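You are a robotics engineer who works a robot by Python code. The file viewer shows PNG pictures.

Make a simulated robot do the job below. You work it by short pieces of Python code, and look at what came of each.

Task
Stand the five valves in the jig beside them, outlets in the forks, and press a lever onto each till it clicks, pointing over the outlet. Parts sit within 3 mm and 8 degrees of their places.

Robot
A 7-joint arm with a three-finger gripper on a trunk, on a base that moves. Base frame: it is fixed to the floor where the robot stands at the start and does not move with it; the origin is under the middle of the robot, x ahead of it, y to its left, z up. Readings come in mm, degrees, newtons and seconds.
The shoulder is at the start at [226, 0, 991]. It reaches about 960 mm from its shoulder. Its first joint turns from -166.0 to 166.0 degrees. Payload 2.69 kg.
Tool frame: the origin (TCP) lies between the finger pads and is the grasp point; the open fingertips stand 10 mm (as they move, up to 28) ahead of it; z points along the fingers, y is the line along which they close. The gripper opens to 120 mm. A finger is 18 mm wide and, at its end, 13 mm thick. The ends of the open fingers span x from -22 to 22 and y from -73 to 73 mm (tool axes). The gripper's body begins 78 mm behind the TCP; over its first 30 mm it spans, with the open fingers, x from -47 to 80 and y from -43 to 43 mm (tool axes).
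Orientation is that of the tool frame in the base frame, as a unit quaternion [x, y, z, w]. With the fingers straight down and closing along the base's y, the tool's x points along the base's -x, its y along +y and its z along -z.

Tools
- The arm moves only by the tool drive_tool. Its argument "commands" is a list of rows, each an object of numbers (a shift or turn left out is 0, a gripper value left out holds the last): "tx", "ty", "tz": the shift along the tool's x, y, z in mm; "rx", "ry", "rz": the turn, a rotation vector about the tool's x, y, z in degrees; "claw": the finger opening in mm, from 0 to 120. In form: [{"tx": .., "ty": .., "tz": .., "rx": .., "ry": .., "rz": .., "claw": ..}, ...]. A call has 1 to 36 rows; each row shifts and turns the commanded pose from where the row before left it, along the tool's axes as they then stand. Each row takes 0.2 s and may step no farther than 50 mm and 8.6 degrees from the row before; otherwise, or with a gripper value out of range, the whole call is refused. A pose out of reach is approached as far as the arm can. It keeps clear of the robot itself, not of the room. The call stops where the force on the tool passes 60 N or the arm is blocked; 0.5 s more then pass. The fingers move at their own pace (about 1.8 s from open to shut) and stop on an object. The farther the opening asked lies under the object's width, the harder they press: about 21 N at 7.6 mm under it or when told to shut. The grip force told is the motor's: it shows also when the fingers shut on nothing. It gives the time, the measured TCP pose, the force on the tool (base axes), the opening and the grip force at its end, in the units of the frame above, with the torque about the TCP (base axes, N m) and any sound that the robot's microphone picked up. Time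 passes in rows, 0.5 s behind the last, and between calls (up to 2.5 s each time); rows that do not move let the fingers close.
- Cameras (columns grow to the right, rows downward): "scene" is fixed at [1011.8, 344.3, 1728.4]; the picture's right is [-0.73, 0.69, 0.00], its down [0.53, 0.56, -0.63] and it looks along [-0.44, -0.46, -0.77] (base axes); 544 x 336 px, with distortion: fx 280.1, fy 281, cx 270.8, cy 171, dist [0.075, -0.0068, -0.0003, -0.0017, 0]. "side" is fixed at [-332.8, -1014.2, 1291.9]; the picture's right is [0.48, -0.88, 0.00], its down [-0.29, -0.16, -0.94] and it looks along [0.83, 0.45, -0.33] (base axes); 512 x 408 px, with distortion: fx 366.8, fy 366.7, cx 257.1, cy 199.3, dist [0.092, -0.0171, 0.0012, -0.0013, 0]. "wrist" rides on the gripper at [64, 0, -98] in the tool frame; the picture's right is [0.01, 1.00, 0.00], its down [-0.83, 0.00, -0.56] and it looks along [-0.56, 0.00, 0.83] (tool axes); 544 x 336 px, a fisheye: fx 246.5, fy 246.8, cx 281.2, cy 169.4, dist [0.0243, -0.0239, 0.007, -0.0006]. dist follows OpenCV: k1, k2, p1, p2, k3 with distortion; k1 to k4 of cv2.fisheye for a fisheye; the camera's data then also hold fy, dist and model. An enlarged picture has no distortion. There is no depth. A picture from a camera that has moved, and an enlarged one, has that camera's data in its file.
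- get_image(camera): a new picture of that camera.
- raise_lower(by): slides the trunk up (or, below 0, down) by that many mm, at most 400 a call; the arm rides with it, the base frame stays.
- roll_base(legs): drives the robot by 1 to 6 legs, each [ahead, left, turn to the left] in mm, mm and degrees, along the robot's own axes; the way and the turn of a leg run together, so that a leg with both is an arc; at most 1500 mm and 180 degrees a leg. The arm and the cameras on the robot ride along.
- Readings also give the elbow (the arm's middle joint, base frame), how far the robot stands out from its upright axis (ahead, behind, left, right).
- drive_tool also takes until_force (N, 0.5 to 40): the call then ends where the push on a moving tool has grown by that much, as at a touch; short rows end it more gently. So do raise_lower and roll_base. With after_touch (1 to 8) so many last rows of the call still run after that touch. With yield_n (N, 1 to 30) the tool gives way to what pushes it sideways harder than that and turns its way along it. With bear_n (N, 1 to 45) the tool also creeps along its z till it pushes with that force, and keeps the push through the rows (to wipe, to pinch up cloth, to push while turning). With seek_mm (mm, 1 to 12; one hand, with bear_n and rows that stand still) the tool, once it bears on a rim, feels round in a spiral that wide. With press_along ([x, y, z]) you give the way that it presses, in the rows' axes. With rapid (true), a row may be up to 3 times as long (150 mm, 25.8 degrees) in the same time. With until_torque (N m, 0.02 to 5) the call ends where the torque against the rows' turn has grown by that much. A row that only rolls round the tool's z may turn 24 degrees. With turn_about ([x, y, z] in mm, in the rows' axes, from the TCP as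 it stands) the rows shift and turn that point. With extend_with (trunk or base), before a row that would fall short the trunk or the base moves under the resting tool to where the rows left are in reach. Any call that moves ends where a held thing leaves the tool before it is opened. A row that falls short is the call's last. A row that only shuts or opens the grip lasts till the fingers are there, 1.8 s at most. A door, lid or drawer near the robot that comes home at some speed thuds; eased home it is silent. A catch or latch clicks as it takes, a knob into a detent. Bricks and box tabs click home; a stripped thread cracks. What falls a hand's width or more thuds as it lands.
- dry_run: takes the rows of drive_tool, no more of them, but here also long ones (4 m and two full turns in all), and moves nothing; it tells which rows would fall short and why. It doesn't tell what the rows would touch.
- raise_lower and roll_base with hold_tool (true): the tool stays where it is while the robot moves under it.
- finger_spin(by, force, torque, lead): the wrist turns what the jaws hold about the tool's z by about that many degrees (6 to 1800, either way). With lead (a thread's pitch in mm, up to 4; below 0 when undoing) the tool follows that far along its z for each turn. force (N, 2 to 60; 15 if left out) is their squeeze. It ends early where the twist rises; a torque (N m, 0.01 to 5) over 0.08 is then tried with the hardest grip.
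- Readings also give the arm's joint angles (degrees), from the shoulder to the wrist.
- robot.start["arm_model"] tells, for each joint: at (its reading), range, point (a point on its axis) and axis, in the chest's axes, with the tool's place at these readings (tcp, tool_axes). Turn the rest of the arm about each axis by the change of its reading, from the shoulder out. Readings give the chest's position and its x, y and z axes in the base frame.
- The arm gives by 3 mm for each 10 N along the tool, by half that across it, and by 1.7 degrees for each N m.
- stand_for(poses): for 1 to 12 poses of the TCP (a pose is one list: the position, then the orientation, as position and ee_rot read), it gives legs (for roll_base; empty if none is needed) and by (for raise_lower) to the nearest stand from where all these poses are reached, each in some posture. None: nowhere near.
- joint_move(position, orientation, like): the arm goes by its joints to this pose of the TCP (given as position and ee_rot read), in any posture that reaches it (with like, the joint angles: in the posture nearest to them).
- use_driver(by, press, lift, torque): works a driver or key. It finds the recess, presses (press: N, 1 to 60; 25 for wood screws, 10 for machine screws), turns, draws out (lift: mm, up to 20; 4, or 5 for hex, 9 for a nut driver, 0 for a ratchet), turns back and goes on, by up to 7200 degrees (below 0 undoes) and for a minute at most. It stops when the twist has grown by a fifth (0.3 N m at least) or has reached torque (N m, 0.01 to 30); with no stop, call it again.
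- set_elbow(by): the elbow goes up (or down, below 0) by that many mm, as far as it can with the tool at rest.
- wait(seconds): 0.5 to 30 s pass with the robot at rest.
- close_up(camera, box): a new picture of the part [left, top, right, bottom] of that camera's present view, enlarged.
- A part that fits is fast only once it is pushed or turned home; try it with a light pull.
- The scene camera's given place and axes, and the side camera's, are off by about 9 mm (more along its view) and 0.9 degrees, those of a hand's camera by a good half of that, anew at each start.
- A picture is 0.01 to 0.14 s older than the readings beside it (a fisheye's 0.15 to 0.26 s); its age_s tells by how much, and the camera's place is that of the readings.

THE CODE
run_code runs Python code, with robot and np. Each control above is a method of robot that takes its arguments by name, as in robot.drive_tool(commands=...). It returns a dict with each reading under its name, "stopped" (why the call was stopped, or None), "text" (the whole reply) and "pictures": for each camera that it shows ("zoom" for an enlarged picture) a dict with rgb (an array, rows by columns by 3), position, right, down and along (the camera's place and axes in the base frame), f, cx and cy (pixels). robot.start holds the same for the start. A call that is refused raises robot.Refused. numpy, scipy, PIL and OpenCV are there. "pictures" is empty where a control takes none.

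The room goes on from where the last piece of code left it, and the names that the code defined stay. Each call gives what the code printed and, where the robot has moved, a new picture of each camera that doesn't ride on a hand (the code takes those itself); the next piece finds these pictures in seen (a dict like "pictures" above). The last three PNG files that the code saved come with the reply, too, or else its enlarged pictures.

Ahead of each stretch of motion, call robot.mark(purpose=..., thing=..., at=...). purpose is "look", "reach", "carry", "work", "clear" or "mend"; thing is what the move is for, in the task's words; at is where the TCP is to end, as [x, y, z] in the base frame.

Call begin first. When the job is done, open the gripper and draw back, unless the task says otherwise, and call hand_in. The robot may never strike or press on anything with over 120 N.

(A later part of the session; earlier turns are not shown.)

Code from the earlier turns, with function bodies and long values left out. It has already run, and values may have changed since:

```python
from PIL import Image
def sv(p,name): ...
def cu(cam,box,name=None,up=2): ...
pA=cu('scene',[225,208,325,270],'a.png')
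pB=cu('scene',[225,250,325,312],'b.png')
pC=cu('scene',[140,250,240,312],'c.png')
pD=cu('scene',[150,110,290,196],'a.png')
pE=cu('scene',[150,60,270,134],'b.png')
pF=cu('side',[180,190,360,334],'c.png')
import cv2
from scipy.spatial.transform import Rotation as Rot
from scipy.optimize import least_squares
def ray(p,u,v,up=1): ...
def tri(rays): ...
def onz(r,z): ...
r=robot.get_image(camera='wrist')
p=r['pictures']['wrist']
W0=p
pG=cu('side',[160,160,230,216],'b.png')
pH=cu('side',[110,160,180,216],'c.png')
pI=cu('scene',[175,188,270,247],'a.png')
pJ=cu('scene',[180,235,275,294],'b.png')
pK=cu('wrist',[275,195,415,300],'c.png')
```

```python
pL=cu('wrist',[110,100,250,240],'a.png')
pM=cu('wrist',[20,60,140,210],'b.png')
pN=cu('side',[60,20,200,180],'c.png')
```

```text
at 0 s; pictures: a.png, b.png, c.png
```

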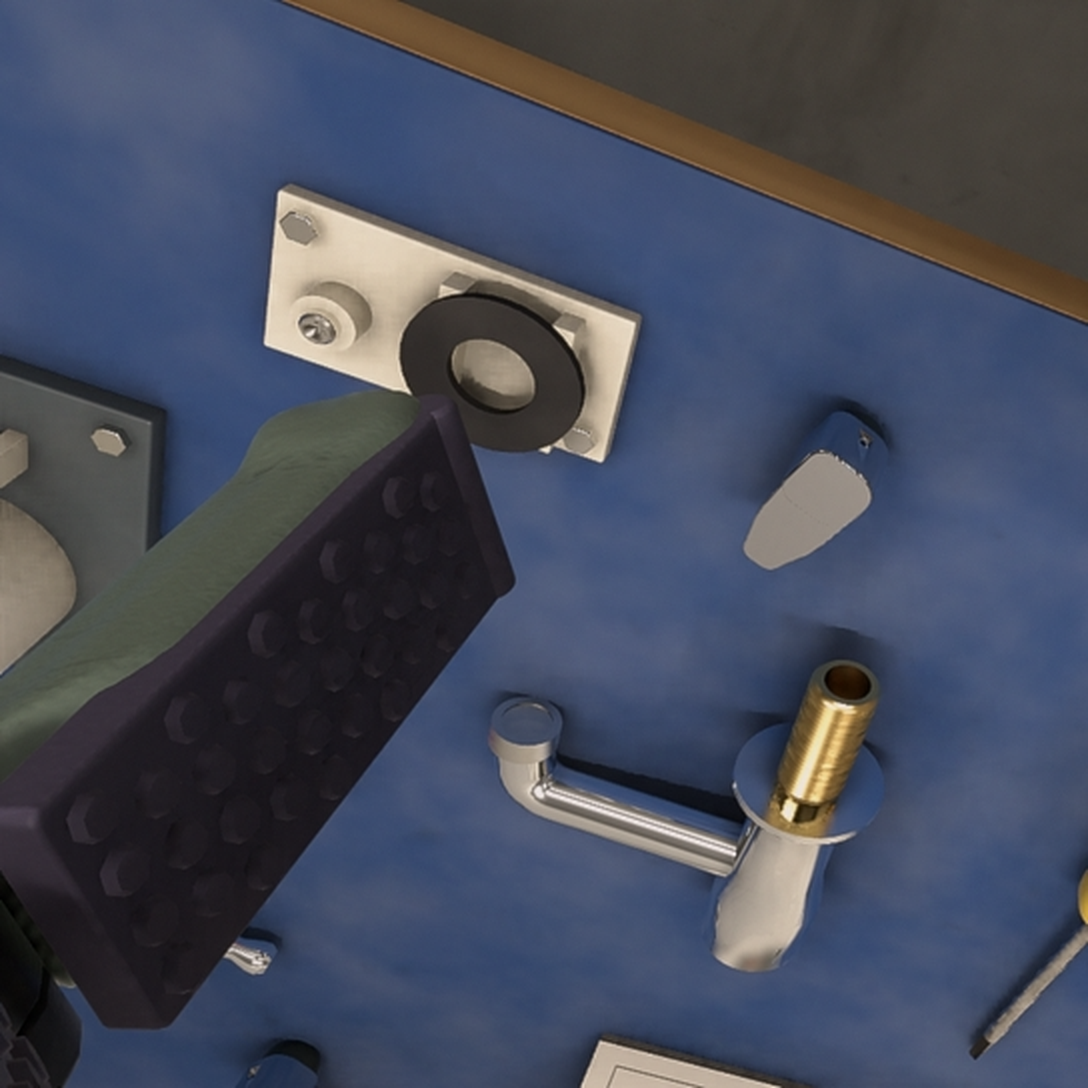

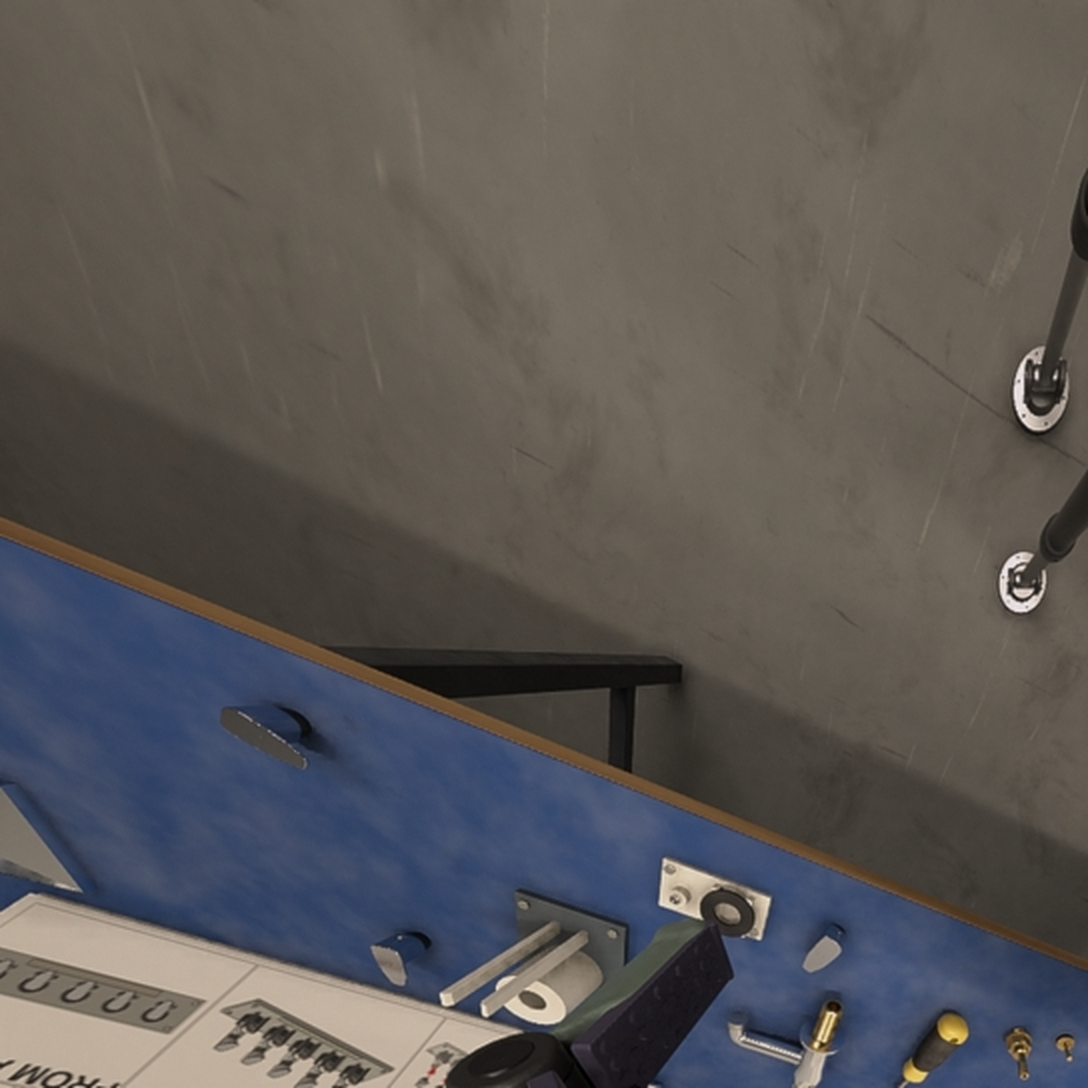

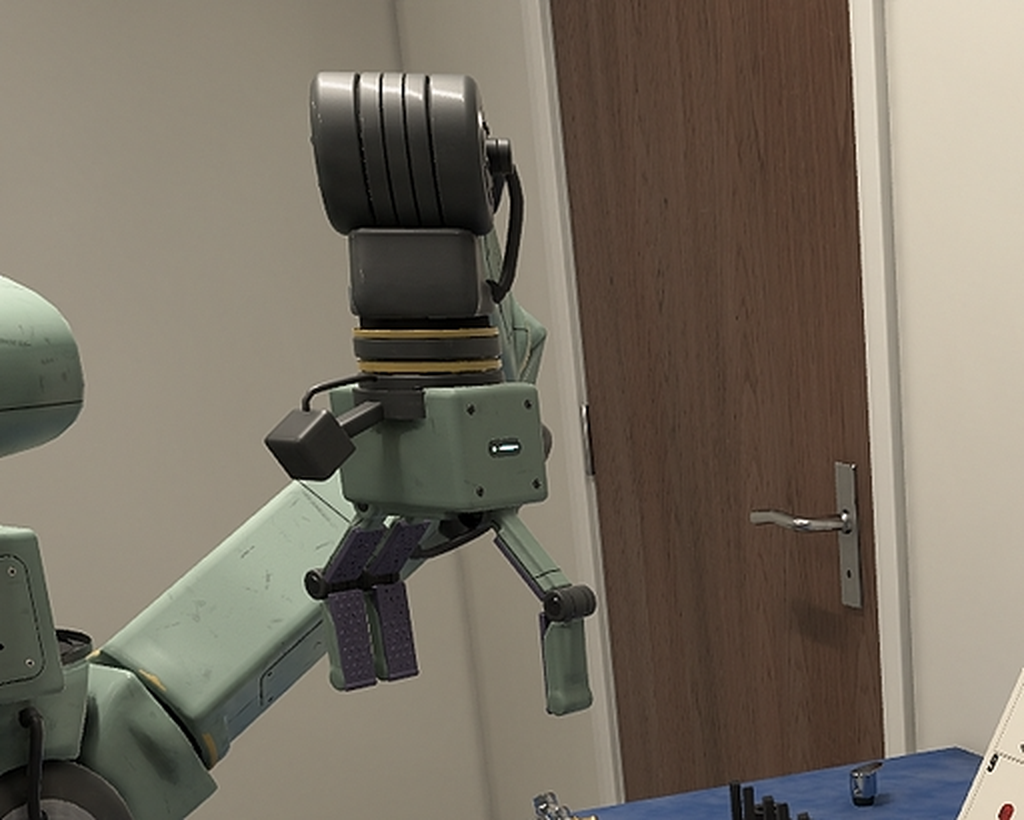

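```python
for nm,c in dict(pA='scene',pB='scene',pC='scene',pD='scene',pE='scene',pF='side',pG='side',pH='side',pI='scene',pJ='scene',pK='wrist',pL='wrist',pM='wrist',pN='side',W0='wrist').items(): globals()[nm]['cam']=c
def cu(cam,box,name=None,up=2):
    r=robot.close_up(camera=cam,box=[int(b) for b in box]); p=r['pictures']['zoom']; p['cam']=cam
    if name:
        im=Image.fromarray(p['rgb']); im=im.resize((im.width*up,im.height*up),Image.LANCZOS); im.save(name)
    return p
COR={'scene':np.zeros(6),'side':np.zeros(6),'wrist':np.zeros(6)}
def campose(p,cor=None):
    c=(cor or COR)[p['cam']]
    if '_R' not in p:
        R=np.array([p['right'],p['down'],p['along']],float).T
        U,_,Vt=np.linalg.svd(R); p['_R']=U@Vt
    R=p['_R']
    return np.array(p['position'],float)+R@c[:3], R@Rot.from_rotvec(np.radians(c[3:])).as_matrix()
def proj(p,X,up=2,cor=None):
    o,R=campose(p,cor); Y=(np.atleast_2d(X)-o)@R
    if p.get('model')=='fisheye':
        K=np.array([[p['f'],0,p['cx']],[0,p['fy'],p['cy']],[0,0,1.]])
        uv=cv2.fisheye.projectPoints(Y.reshape(-1,1,3).copy(),np.zeros(3),np.zeros(3),K,np.array(p['dist'],float))[0].reshape(-1,2)
    elif p.get('dist') is not None:
        K=np.array([[p['f'],0,p['cx']],[0,p['fy'],p['cy']],[0,0,1.]])
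        uv=cv2.projectPoints(Y.reshape(-1,1,3).copy(),np.zeros(3),np.zeros(3),K,np.array(p['dist'],float))[0].reshape(-1,2)
    else: uv=Y[:,:2]/Y[:,2:]*p['f']+[p['cx'],p['cy']]
    uv=(uv+0.5)*up-0.5
    return uv if np.ndim(X)>1 else uv[0]
def ray(p,u,v,up=2):
    u=(u+0.5)/up-0.5; v=(v+0.5)/up-0.5
    fx=p['f']; fy=p.get('fy',fx)
    if p.get('dist') is not None:
        K=np.array([[fx,0,p['cx']],[0,fy,p['cy']],[0,0,1.]])
        if len(p['dist'])==4: x,y=cv2.fisheye.undistortPoints(np.array([[[u,v]]],float),K,np.array(p['dist'],float))[0,0]
        else: x,y=cv2.undistortPoints(np.array([[[u,v]]],float),K,np.array(p['dist'],float))[0,0]
    else: x=(u-p['cx'])/fx; y=(v-p['cy'])/fy
    o,R=campose(p); d=R@[x,y,1]
    return o,d/np.linalg.norm(d)
OBS=[]
def ob(name,*a):
    for p,u,v in a: OBS.append((name,p,u,v))
# plate corners: c0 front-right, c1 back-right, c2 back-left, c3 front-left
ob('c0',(pI,543,68),(pG,664,627),(pK,157,455))
ob('c1',(pI,313,127),(pG,929,563),(pK,62,578))
ob('c2',(pJ,477,586))
ob('c3',(pJ,757,491),(pG,108,321),(pK,894,676))
ob('b0',(pI,521,89),(pG,679,598),(pK,168,485))
ob('b1',(pI,344,136),(pG,875,551),(pK,96,577))
ob('b2',(pJ,501,537))
ob('b3',(pJ,714,466),(pG,148,311),(pK,866,688))
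ob('spin',(pD,752,489),(pG,299,551),(pK,254,344))
ob('jump',(pD,812,596),(pG,157,625),(pK,412,286))
ob('s0',(pA,343,178),(pH,794,516),(pK,692,444))
ob('s1',(pA,356,335),(pH,754,457),(pK,792,504))
ob('s2',(pA,554,513),(pH,513,417))
ob('s3',(pB,459,323),(pH,603,333))
ob('s4',(pB,492,481),(pH,561,296))
ob('washer',(pD,669,142),(pF,227,308),(pL,492,374))
ob('wb',(pD,675,91),(pF,257,377),(pL,297,228))
ob('wc0',(pD,682,85),(pF,252,395),(pL,278,191))
ob('wc1',(pD,610,100),(pF,337,365),(pL,264,343))
ob('blue',(pD,502,146),(pF,429,296))
ob('cyl',(pE,472,445),(pF,606,258),(pM,533,1000))
ob('cross',(pD,198,162),(pF,727,211))
ob('gb0',(pE,613,535),(pF,457,354),(pL,108,441))
ob('gb1',(pE,586,453),(pF,555,414),(pM,524,905))
ob('dome',(pC,283,143),(pK,362,919))
ob('sdtip',(pD,345,500),(pF,371,111),(pL,974,1056))
SAMEZ=[['c0','c1','c2','c3'],['b0','b1','b2','b3'],['s0','s1','s2','s3','s4'],['wc0','wc1'],['gb0','gb1']]
PT={}
def bundle(verbose=True):
    names=sorted({o[0] for o in OBS})
    for n in names:
        if n not in PT:
            rs=[ray(p,u,v) for m,p,u,v in OBS if m==n]
            PT[n]=tri(rs)[0] if len(rs)>1 else onz(rs[0],830)
    cams=['scene','side','wrist']
    x0=np.concatenate([COR[c] for c in cams]+[PT[n] for n in names])
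    idx={n:18+3*i for i,n in enumerate(names)}
    def res(x):
        cor={c:x[6*i:6*i+6] for i,c in enumerate(cams)}
        r=[]; cache={}
        for n,p,u,v in OBS:
            if id(p) not in cache: cache[id(p)]=campose(p,cor)
            o,R=cache[id(p)]; Y=(x[idx[n]:idx[n]+3]-o)@R
            uv=(Y[:2]/Y[2]*p['f']+[p['cx'],p['cy']]+0.5)*2-0.5
            s=1.5 if p['cam']!='wrist' else np.hypot(1.5,2*p['f']*0.0012)
            r+=list((uv-[u,v])/s)
        for c in cams:
            s=np.array([6,6,9,.6,.6,.6]) if c!='wrist' else np.array([3,3,4,.35,.35,.35])
            r+=list(cor[c]/s)
        for g in SAMEZ:
            z=np.array([x[idx[n]+2] for n in g if n in idx]); r+=list((z-z.mean())/0.3)
        return np.array(r)
    s=least_squares(res,x0,loss='soft_l1')
    for i,c in enumerate(cams): COR[c]=s.x[6*i:6*i+6]
    for n in names: PT[n]=s.x[idx[n]:idx[n]+3]
    if verbose:
        sd=np.sqrt(np.diag(np.linalg.pinv(s.jac.T@s.jac)))
        for i,c in enumerate(cams): print(c,COR[c],sd[6*i:6*i+6])
        r=res(s.x)[:2*len(OBS)].reshape(-1,2)
        print('rms',np.sqrt((r**2).mean()),[(OBS[i][0],OBS[i][1]['cam'],r[i]) for i in range(len(OBS)) if np.abs(r[i]).max()>2.5])
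        for n in names: print(n,PT[n],sd[idx[n]:idx[n]+3])
bundle()
d=PT['c3']-PT['c0']; print(np.linalg.norm(d),np.degrees(np.arctan2(d[1],d[0])),np.linalg.norm(PT['c1']-PT['c0']))
```

```text
scene [ 1.08  1.1   3.02  0.45  0.43 -0.09] [4.98 4.67 7.27 0.17 0.24 0.29]
side [ 4.36 -2.4  -0.23 -0.22  0.2   0.07] [5.3  3.92 6.61 0.16 0.24 0.2 ]
wrist [ 0.52 -0.38 -0.19  0.07  0.15  0.38] [2.71 2.74 3.35 0.23 0.19 0.22]
rms 0.39326858135592724 []
b0 [ 718.7  -233.12  833.6 ] [4.3  3.49 4.07]
b1 [ 772.94 -257.5   833.72] [4.53 3.64 4.1 ]
b2 [906.35  33.14 833.68] [5.24 4.37 4.09]
b3 [851.86  58.31 833.73] [5.04 4.32 4.09]
blue [ 505.28 -558.27  832.17] [3.96 3.67 4.08]
c0 [ 706.68 -237.1   830.25] [4.26 3.46 4.07]
c1 [ 778.16 -270.38  830.55] [4.55 3.65 4.11]
c2 [918.62  37.9  830.38] [5.31 4.42 4.1 ]
c3 [847.2   70.41 830.36] [5.04 4.34 4.09]
cross [ 652.07 -659.69  843.2 ] [4.54 4.29 4.23]
cyl [ 495.92 -658.51  879.24] [4.02 3.96 3.95]
dome [1001.62 -133.74  851.09] [5.58 4.38 4.48]
gb0 [ 455.81 -600.66  832.59] [3.86 3.72 4.05]
gb1 [ 425.87 -665.94  832.59] [3.96 3.95 4.05]
jump [ 602.22 -163.41  850.89] [3.92 3.27 3.89]
s0 [700.15 -47.56 831.17] [4.34 3.69 4.  ]
s1 [734.25  -2.79 831.13] [4.51 3.87 4.  ]
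s2 [729.58  82.45 831.06] [4.61 4.12 4.  ]
s3 [803.15 118.7  831.1 ] [4.93 4.4  4.02]
s4 [825.95 156.96 831.17] [5.07 4.59 4.02]
sdtip [ 729.51 -393.76  827.03] [4.43 3.63 4.21]
spin [ 594.2  -216.55  881.12] [3.83 3.18 3.79]
washer [ 432.73 -485.63  839.07] [3.65 3.32 4.02]
wb [ 394.75 -527.83  830.56] [3.64 3.42 4.01]
wc0 [ 385.87 -531.34  827.19] [3.64 3.44 4.03]
wc1 [ 428.48 -550.87  827.25] [3.74 3.53 4.02]
338.0940720766546 65.44046094189173 78.84573855136418
at 0 s; pictures: none, as the robot has not moved
```

```python
TH=np.radians(-24.55); A=np.array([np.cos(TH),np.sin(TH),0]); T=np.array([-np.sin(TH),np.cos(TH),0]); Z=np.array([0,0,1.])
M=np.array([A,T,Z])
def tb(X): return np.asarray(X)@M.T
def bs(x): return np.asarray(x,float)@M
def T3(name,*a):
    X,e=tri([ray(p,u,v) for p,u,v in a]); print(name,tb(X),e); return X
for n in ['c0','c1','c2','c3','s0','s1','s2','s3','s4','spin','jump','dome','cross','cyl','washer']: print(n,tb(PT[n]))
T3('ring0 top',(pI,419,181),(pG,741,470),(pK,208,609))
T3('ring1 top',(pI,457,340),(pK,352,650))
T3('ring2 top',(pI,501,510),(pK,489,689))
T3('ring3 top',(pJ,487,167),(pK,619,723))
T3('ring4 top',(pJ,536,367),(pK,746,755))
T3('post0 top',(pI,470,85),(pG,683,407),(pK,211,629))
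T3('post1 top',(pI,487,151),(pG,633,385),(pK,282,649))
T3('post8 top',(pJ,597,258),(pG,262,205),(pK,787,784))
T3('post9 top',(pJ,622,354),(pG,224,187),(pK,840,800))
for nm,u,v in [('post9 foot a',624,420),('post9 foot b',649,411),('post8 foot a',603,339),('post8 foot b',628,330)]: print(nm,tb(onz(ray(pJ,u,v),830.4)))
T3('v0 outlet',(pA,469,143),(pH,632,443))
T3('v1 outlet',(pA,489,305),(pH,590,384))
T3('v2 outlet',(pA,691,476),(pH,352,349))
T3('v3 outlet',(pB,606,292),(pH,449,266))
T3('v4 outlet',(pB,646,471),(pH,411,227))
T3('v0 inlet',(pA,568,108),(pH,511,582))
T3('v1 inlet',(pA,593,269),(pH,474,515))
T3('v2 inlet',(pA,790,422),(pH,238,477))
T3('v3 inlet',(pB,710,227),(pH,474,515))
T3('v4 inlet',(pB,764,412),(pH,296,340))
T3('L1 tip',(pC,458,618),(pG,641,139))
T3('L1 back',(pC,580,482),(pG,565,168))
T3('L2 tip',(pD,669,220),(pF,180,223),(pL,756,563))
T3('L2 back',(pD,746,221),(pF,97,232),(pL,853,466))
T3('L4 tip',(pE,329,362),(pF,908,378),(pM,402,984))
T3('L4 back',(pE,406,348),(pF,843,411))
T3('L5 tip',(pE,672,282),(pF,590,545),(pM,303,767))
T3('L5 back',(pE,682,238),(pF,630,608),(pM,225,712))
T3('L3 back',(pD,88,206),(pF,770,151))
T3('board1 right foot',(pF,566,154),(pL,602,1040))
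T3('board1 left foot',(pI,223,587),(pG,806,399),(pK,339,733))
T3('board2 left foot',(pE,268,559),(pF,790,301))
S0=robot.start['pictures']['scene'];S0['cam']='scene';S1=robot.start['pictures']['side'];S1['cam']='side'
print(S0.keys())
for nm,a,b in [('b1 top right',(114,114),(314,136)),('b1 top left',(113,212),(244,122)),('b2 top left',(123,80),(362,147))]:
    X,e=tri([ray(S0,*a,up=1),ray(S1,*b,up=1)]); print(nm,tb(X),e)
print('edge',tb(onz(ray(pA,670,0),820.4)),tb(onz(ray(pB,1087,562),820.4)))
print('TCP',tb(robot.start['position']),'shoulder',tb([226,0,991]))
pO=cu('side',[265,272,315,322],'a.png')
pP=cu('side',[175,210,235,258],'b.png')
pQ=cu('side',[285,195,345,243],'c.png')
```

```text
c0 [741.31  77.95 830.25]
c1 [820.15  77.38 830.55]
c2 [819.83 416.15 830.38]
c3 [741.36 416.05 830.36]
s0 [656.61 247.64 831.17]
s1 [669.03 302.53 831.13]
s2 [629.37 378.13 831.06]
s3 [681.22 441.67 831.1 ]
s4 [686.07 485.95 831.17]
spin [630.46  49.91 881.12]
jump [615.67 101.57 850.89]
dome [966.64 294.51 851.09]
cross [ 867.22 -329.13  843.2 ]
cyl [ 724.69 -392.93  879.24]
washer [ 595.39 -261.94  839.07]
ring0 top [790.55 122.99 849.74] [0.5, 0.7, 0.5]
ring1 top [791.   185.16 849.14] [0.4, 0.4]
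ring2 top [790.88 247.2  849.37] [0.9, 0.9]
ring3 top [790.76 308.29 849.03] [0.5, 0.5]
ring4 top [790.37 370.28 848.62] [0.2, 0.2]
post0 top [767.07 109.38 875.15] [0.5, 0.6, 0.6]
post1 top [767.28 136.79 874.98] [0.2, 0.3, 0.2]
post8 top [766.78 357.43 875.24] [0.7, 0.4, 1.1]
post9 top [767.55 384.94 874.65] [0.1, 0.4, 0.3]
post9 foot a [771.12 385.2  830.4 ]
post9 foot b [763.88 385.   830.4 ]
post8 foot a [771.03 360.85 830.4 ]
post8 foot b [763.67 360.6  830.4 ]
v0 outlet [618.32 261.33 855.43] [1.0, 1.0]
v1 outlet [630.08 317.79 855.57] [0.3, 0.3]
v2 outlet [590.41 390.19 855.23] [0.1, 0.1]
v3 outlet [641.91 454.85 855.52] [0.2, 0.2]
v4 outlet [648.37 503.6  855.41] [0.2, 0.2]
v0 inlet [577.36 245.67 829.67] [0.4, 0.4]
v1 inlet [589.77 304.26 829.65] [0.3, 0.3]
v2 inlet [549.7  373.64 830.06] [0.2, 0.2]
v3 inlet [611.69 421.14 793.12] [17.4, 17.4]
v4 inlet [607.15 492.83 830.  ] [0.1, 0.1]
L1 tip [937.35 440.94 850.41] [1.2, 1.2]
L1 back [899.28 418.27 852.27] [0.5, 0.5]
L2 tip [ 615.73 -182.73  851.57] [0.6, 0.3, 0.4]
L2 back [ 574.56 -167.25  851.84] [1.1, 1.3, 0.3]
L4 tip [ 786.36 -524.81  852.71] [1.8, 0.6, 1.9]
L4 back [ 742.66 -527.78  851.97] [0.4, 0.4]
L5 tip [ 586.74 -542.59  853.16] [0.9, 0.9, 1.6]
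L5 back [ 570.15 -583.01  852.07] [1.0, 0.7, 1.5]
L3 back [ 930.39 -298.74  853.08] [0.0, 0.0]
board1 right foot [ 876.12 -185.71  827.39] [0.6, 0.6]
board1 left foot [875.98 233.45 826.27] [0.3, 0.2, 0.1]
board2 left foot [ 841.84 -402.25  826.19] [0.2, 0.2]
dict_keys(['position', 'right', 'down', 'along', 'f', 'cx', 'cy', 'fy', 'dist', 'model', 'age_s', 'rgb', 'cam'])
b1 top right [1026.05 -183.41 1085.18] [1.4, 1.4]
b1 top left [1027.22  231.31 1087.7 ] [0.5, 0.5]
b2 top left [ 996.69 -400.95 1082.1 ] [2.5, 2.5]
edge [526.73 211.74 820.4 ] [535.79 556.67 820.4 ]
TCP [ 401.65 -125.24 1096.4 ] shoulder [205.57  93.9  991.  ]
at 0 s; pictures: a.png, b.png, c.png
```

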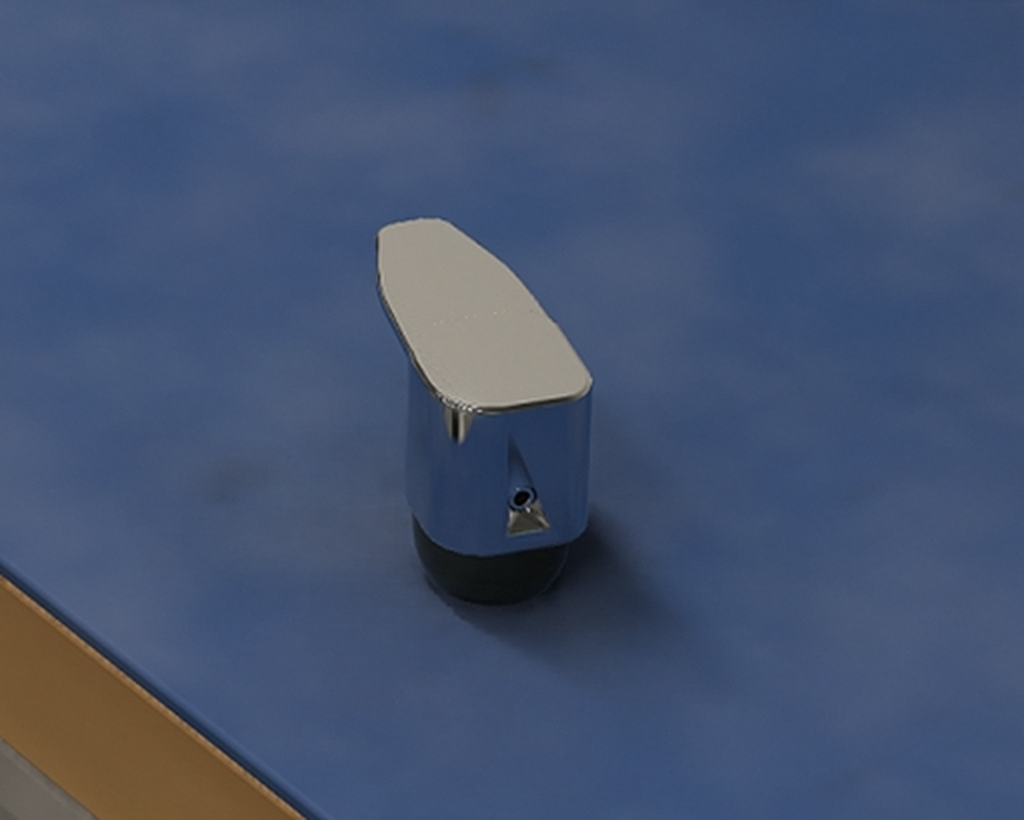

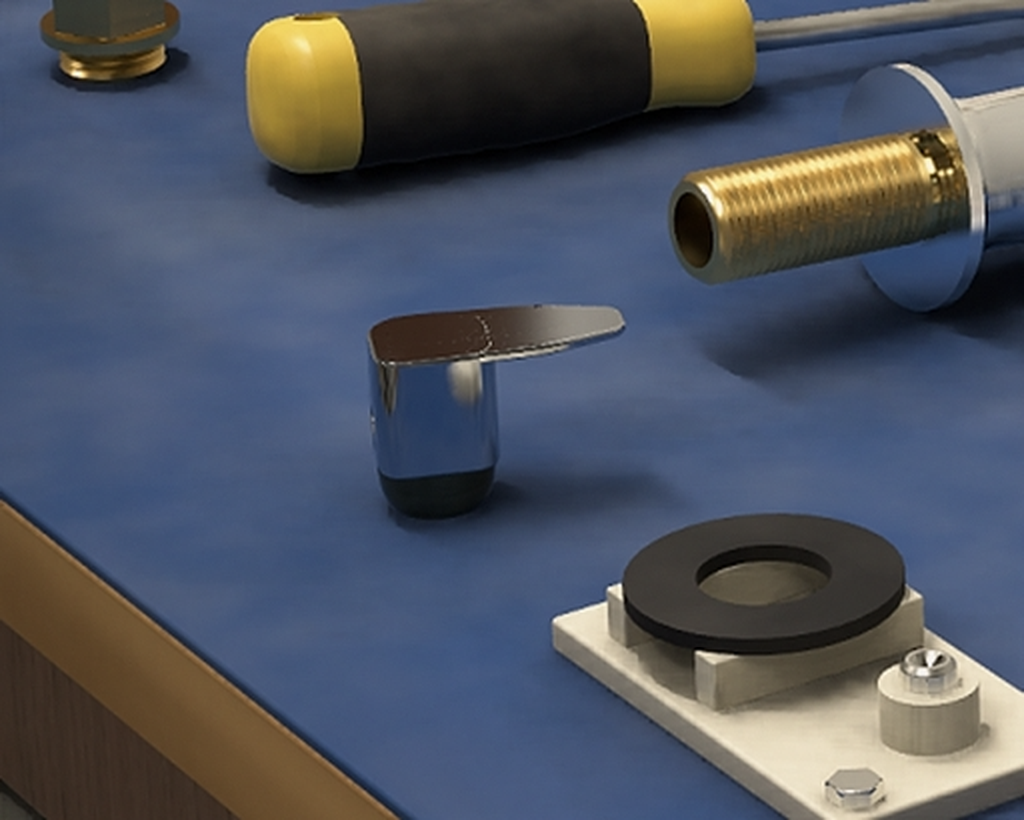

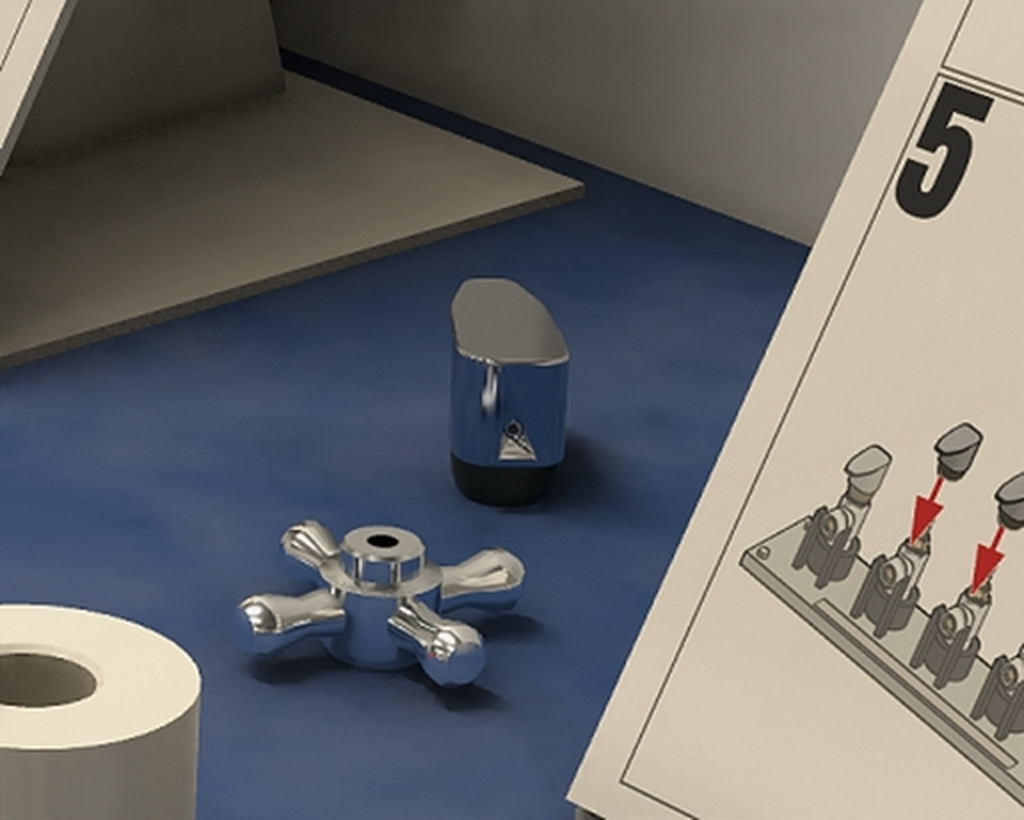

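```python
pR=cu('side',[85,105,165,169],'a.png')
pS=cu('scene',[262,262,308,302],'b.png',up=3)
pT=cu('side',[122,178,167,206],'c.png')
am=robot.start['arm_model']
Q0=np.array(am['at']); JP=np.array(am['point']); JA=np.array(am['axis']); JA/=np.linalg.norm(JA,axis=1)[:,None]; JR=np.array(am['range'])
def fk(q,full=False):
    R=np.eye(3); p=np.zeros(3); pts=[]
    for i in range(7):
        pts.append(R@JP[i]+p)
        Ri=Rot.from_rotvec(JA[i]*np.radians(q[i]-Q0[i])).as_matrix()
        p=p+R@(JP[i]-Ri@JP[i]); R=R@Ri
    out=(R@np.array(am['tcp'])+p, R@np.array(am['tool_axes']).T)
    return out+(np.array(pts),) if full else out
print(fk(np.zeros(7),True))
for e in [2,20,40,90,147]:
    q=np.zeros(7);q[3]=e;P=fk(q,True)[2];print(e,np.linalg.norm(P[5]-P[1]))
```

```text
(array([ 100.07,   -0.09, -955.43]), array([[-1., -0.,  0.],
       [-0.,  1., -0.],
       [-0., -0., -1.]]), array([[ 100.  ,    0.  ,  100.  ],
       [ 100.  ,    0.  ,    0.  ],
       [ 100.01,   -0.02, -107.99],
       [ 135.31,   -0.01, -360.03],
       [ 100.06,   -0.06, -475.19],
       [ 100.05,   -0.06, -720.03],
       [ 100.08,   -0.09, -790.03]]))
2 721.15114370403
20 721.3444935378594
40 700.7420874231195
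90 559.0372137836989
147 272.1621029882648
at 0 s; pictures: a.png, b.png, c.png
```

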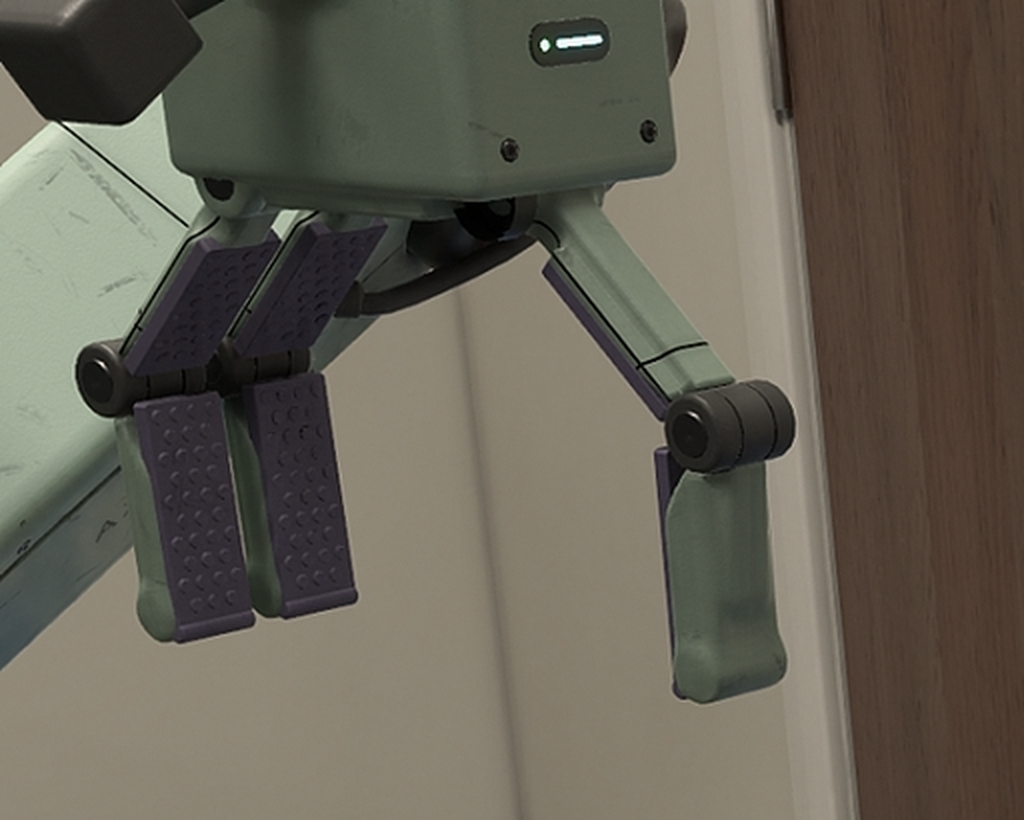

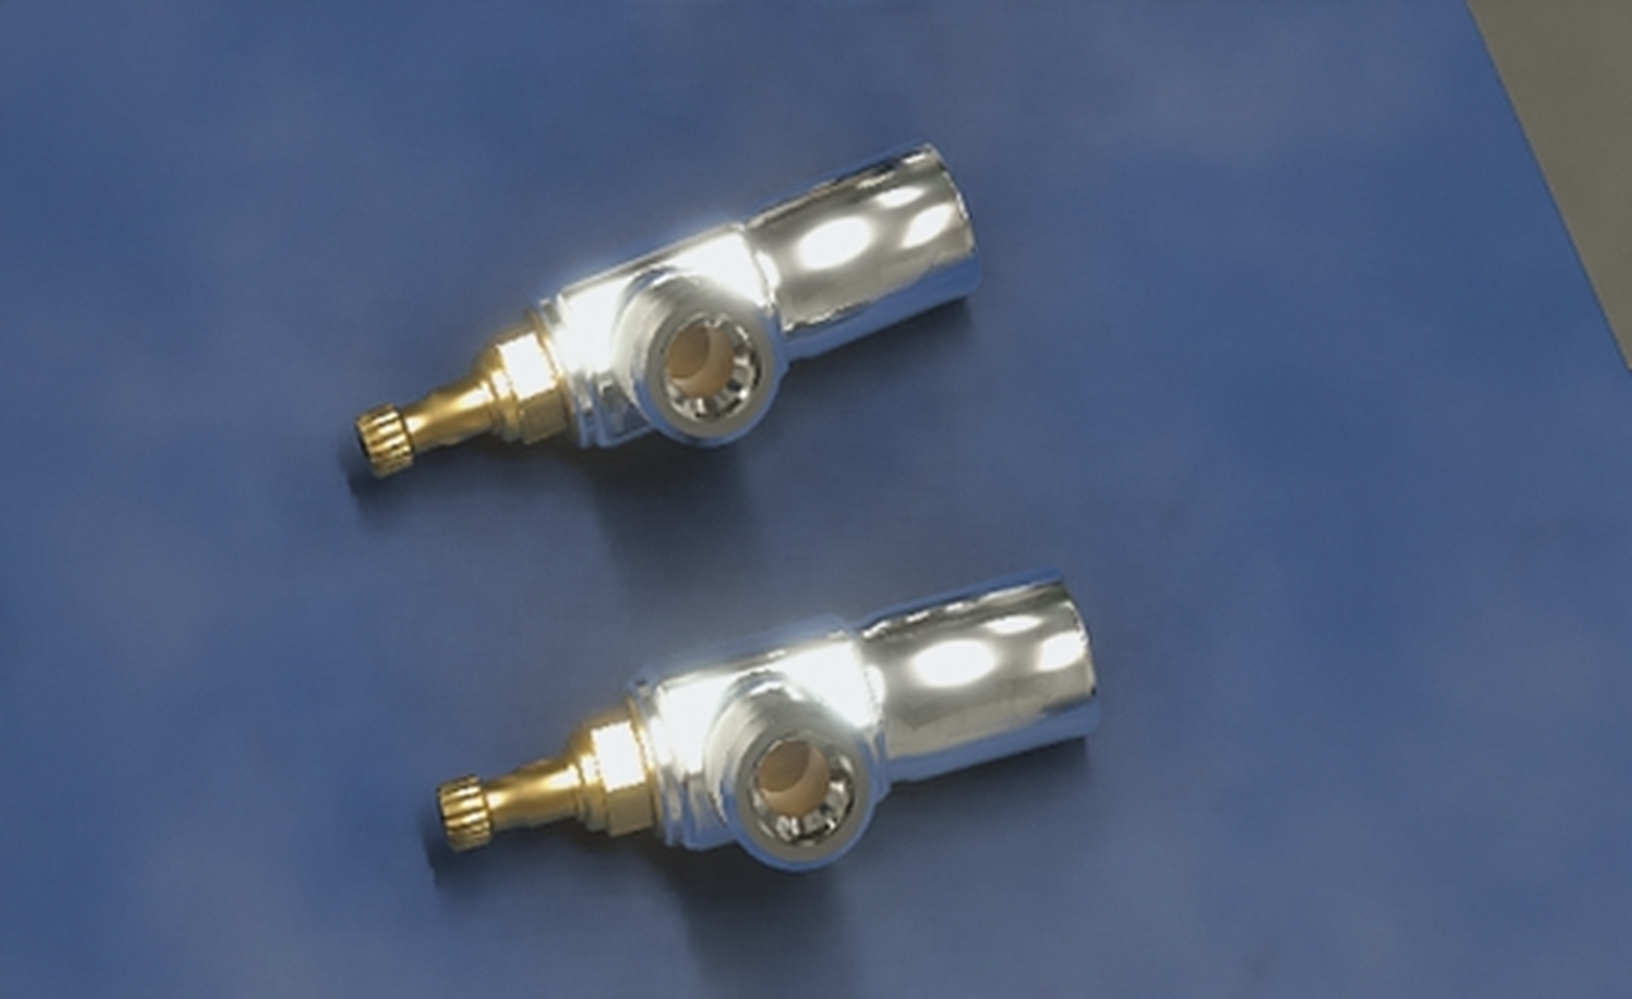

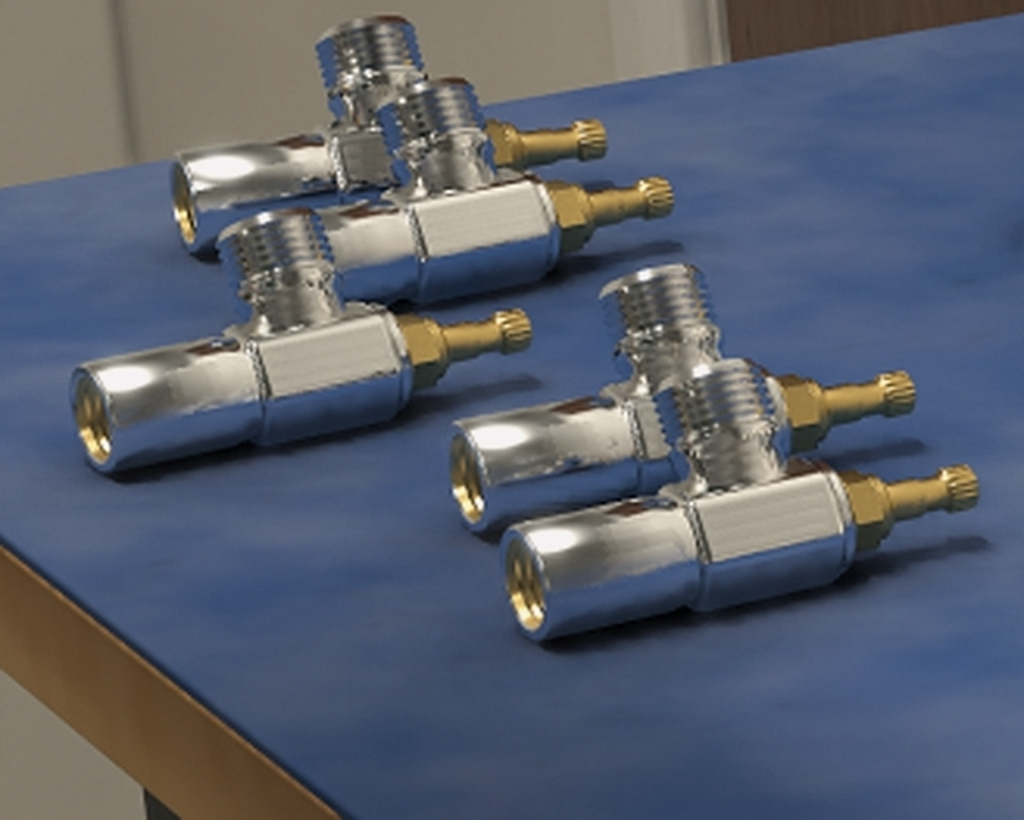

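```python
from PIL import ImageDraw
def overlay(p,lines,name,up=2,crop=None,col=(255,0,0)):
    im=Image.fromarray(p['rgb']); im=im.resize((im.width*up,im.height*up),Image.LANCZOS); d=ImageDraw.Draw(im)
    for L in lines:
        c=col
        if isinstance(L,tuple): L,c=L
        uv=proj(p,np.array(L,float),up)
        d.line([tuple(x) for x in uv],fill=c,width=1)
    if crop is not None: im=im.crop([int(c) for c in crop])
    if name: im.save(name)
    return im
def circ(c,e1,e2,r,n=48,ph=0):
    a=np.linspace(0,2*np.pi,n+1)+ph; return np.array(c,float)+r*(np.outer(np.cos(a),e1)+np.outer(np.sin(a),e2))
ex,ey,ez=np.eye(3)
# valve frame: x=outlet dir (r), y = z cross x, z = stem dir (s); origin at the inlet end
VD=dict(ri=10.3,s1=28,s2=53,af=20.6,so=41,ro=9.7,r1=19,r2=29,L=79.5,rs=3.8)
def valve_lines():
    v=VD; L=[circ([0,0,0],ex,ey,v['ri']),circ([0,0,v['s1']],ex,ey,v['ri'])]
    h1=circ([0,0,v['s1']],ex,ey,v['af']/np.sqrt(3),6);h2=h1+[0,0,v['s2']-v['s1']]
    L+=[h2]+[np.array([a,b]) for a,b in zip(h1,h2)]
    L+=[circ([v['r2'],0,v['so']],ey,ez,v['ro']),circ([v['r1'],0,v['so']],ey,ez,v['ro']),circ([0,0,v['L']],ex,ey,v['rs'])]
    return L
def xf(lines,P,R): return [np.asarray(L)@R.T+P for L in lines]
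def unit(v): v=np.asarray(v,float); return v/np.linalg.norm(v)
def lying(a,t,yaw,z,roll=30):
    s=Rot.from_euler('z',yaw,degrees=True).apply(A); l=np.cross(Z,s); r=Z*np.cos(np.radians(roll))+l*np.sin(np.radians(roll))
    return bs([a,t,z]),np.array([r,np.cross(s,r),s]).T
V=[lying(577.3,245.7,1.4,830.5),lying(589.7,304.3,-1.2,830.5),lying(549.8,373.6,3.2,830.5),lying(601.8,439,1.9,830.5),lying(607,492.8,-5,830.5)]
LL=sum([xf(valve_lines(),*v) for v in V],[])
overlay(pS,LL,'a.png',4,(350,100,1600,1250))
overlay(pT,LL,'b.png',3)
def pad_lines(g,zt):
    L=[]
    for x0,x1,y in [(4,22,g/2),(-22,-4,g/2),(-9,9,-g/2)]:
        c=np.array([[x0,y,zt],[x1,y,zt],[x1,y,zt-48],[x0,y,zt-48],[x0,y,zt]],float)
        L.append(np.concatenate([np.linspace(c[i],c[i+1],10) for i in range(4)]))
    return L
def pose(r): return np.array(r['position'],float),Rot.from_quat(r['ee_rot']).as_matrix()
P0,R0=pose(robot.start)
i1=overlay(W0,xf(pad_lines(120,10),P0,R0),None,2); i2=overlay(pR,xf(pad_lines(120,10),P0,R0),None,2,(0,300,1024,820))
im=Image.new('RGB',(1088,672+520)); im.paste(i1,(0,0)); im.paste(i2,(0,672)); im.save('c.png')
```

```text
at 0 s; pictures: a.png, b.png, c.png
```

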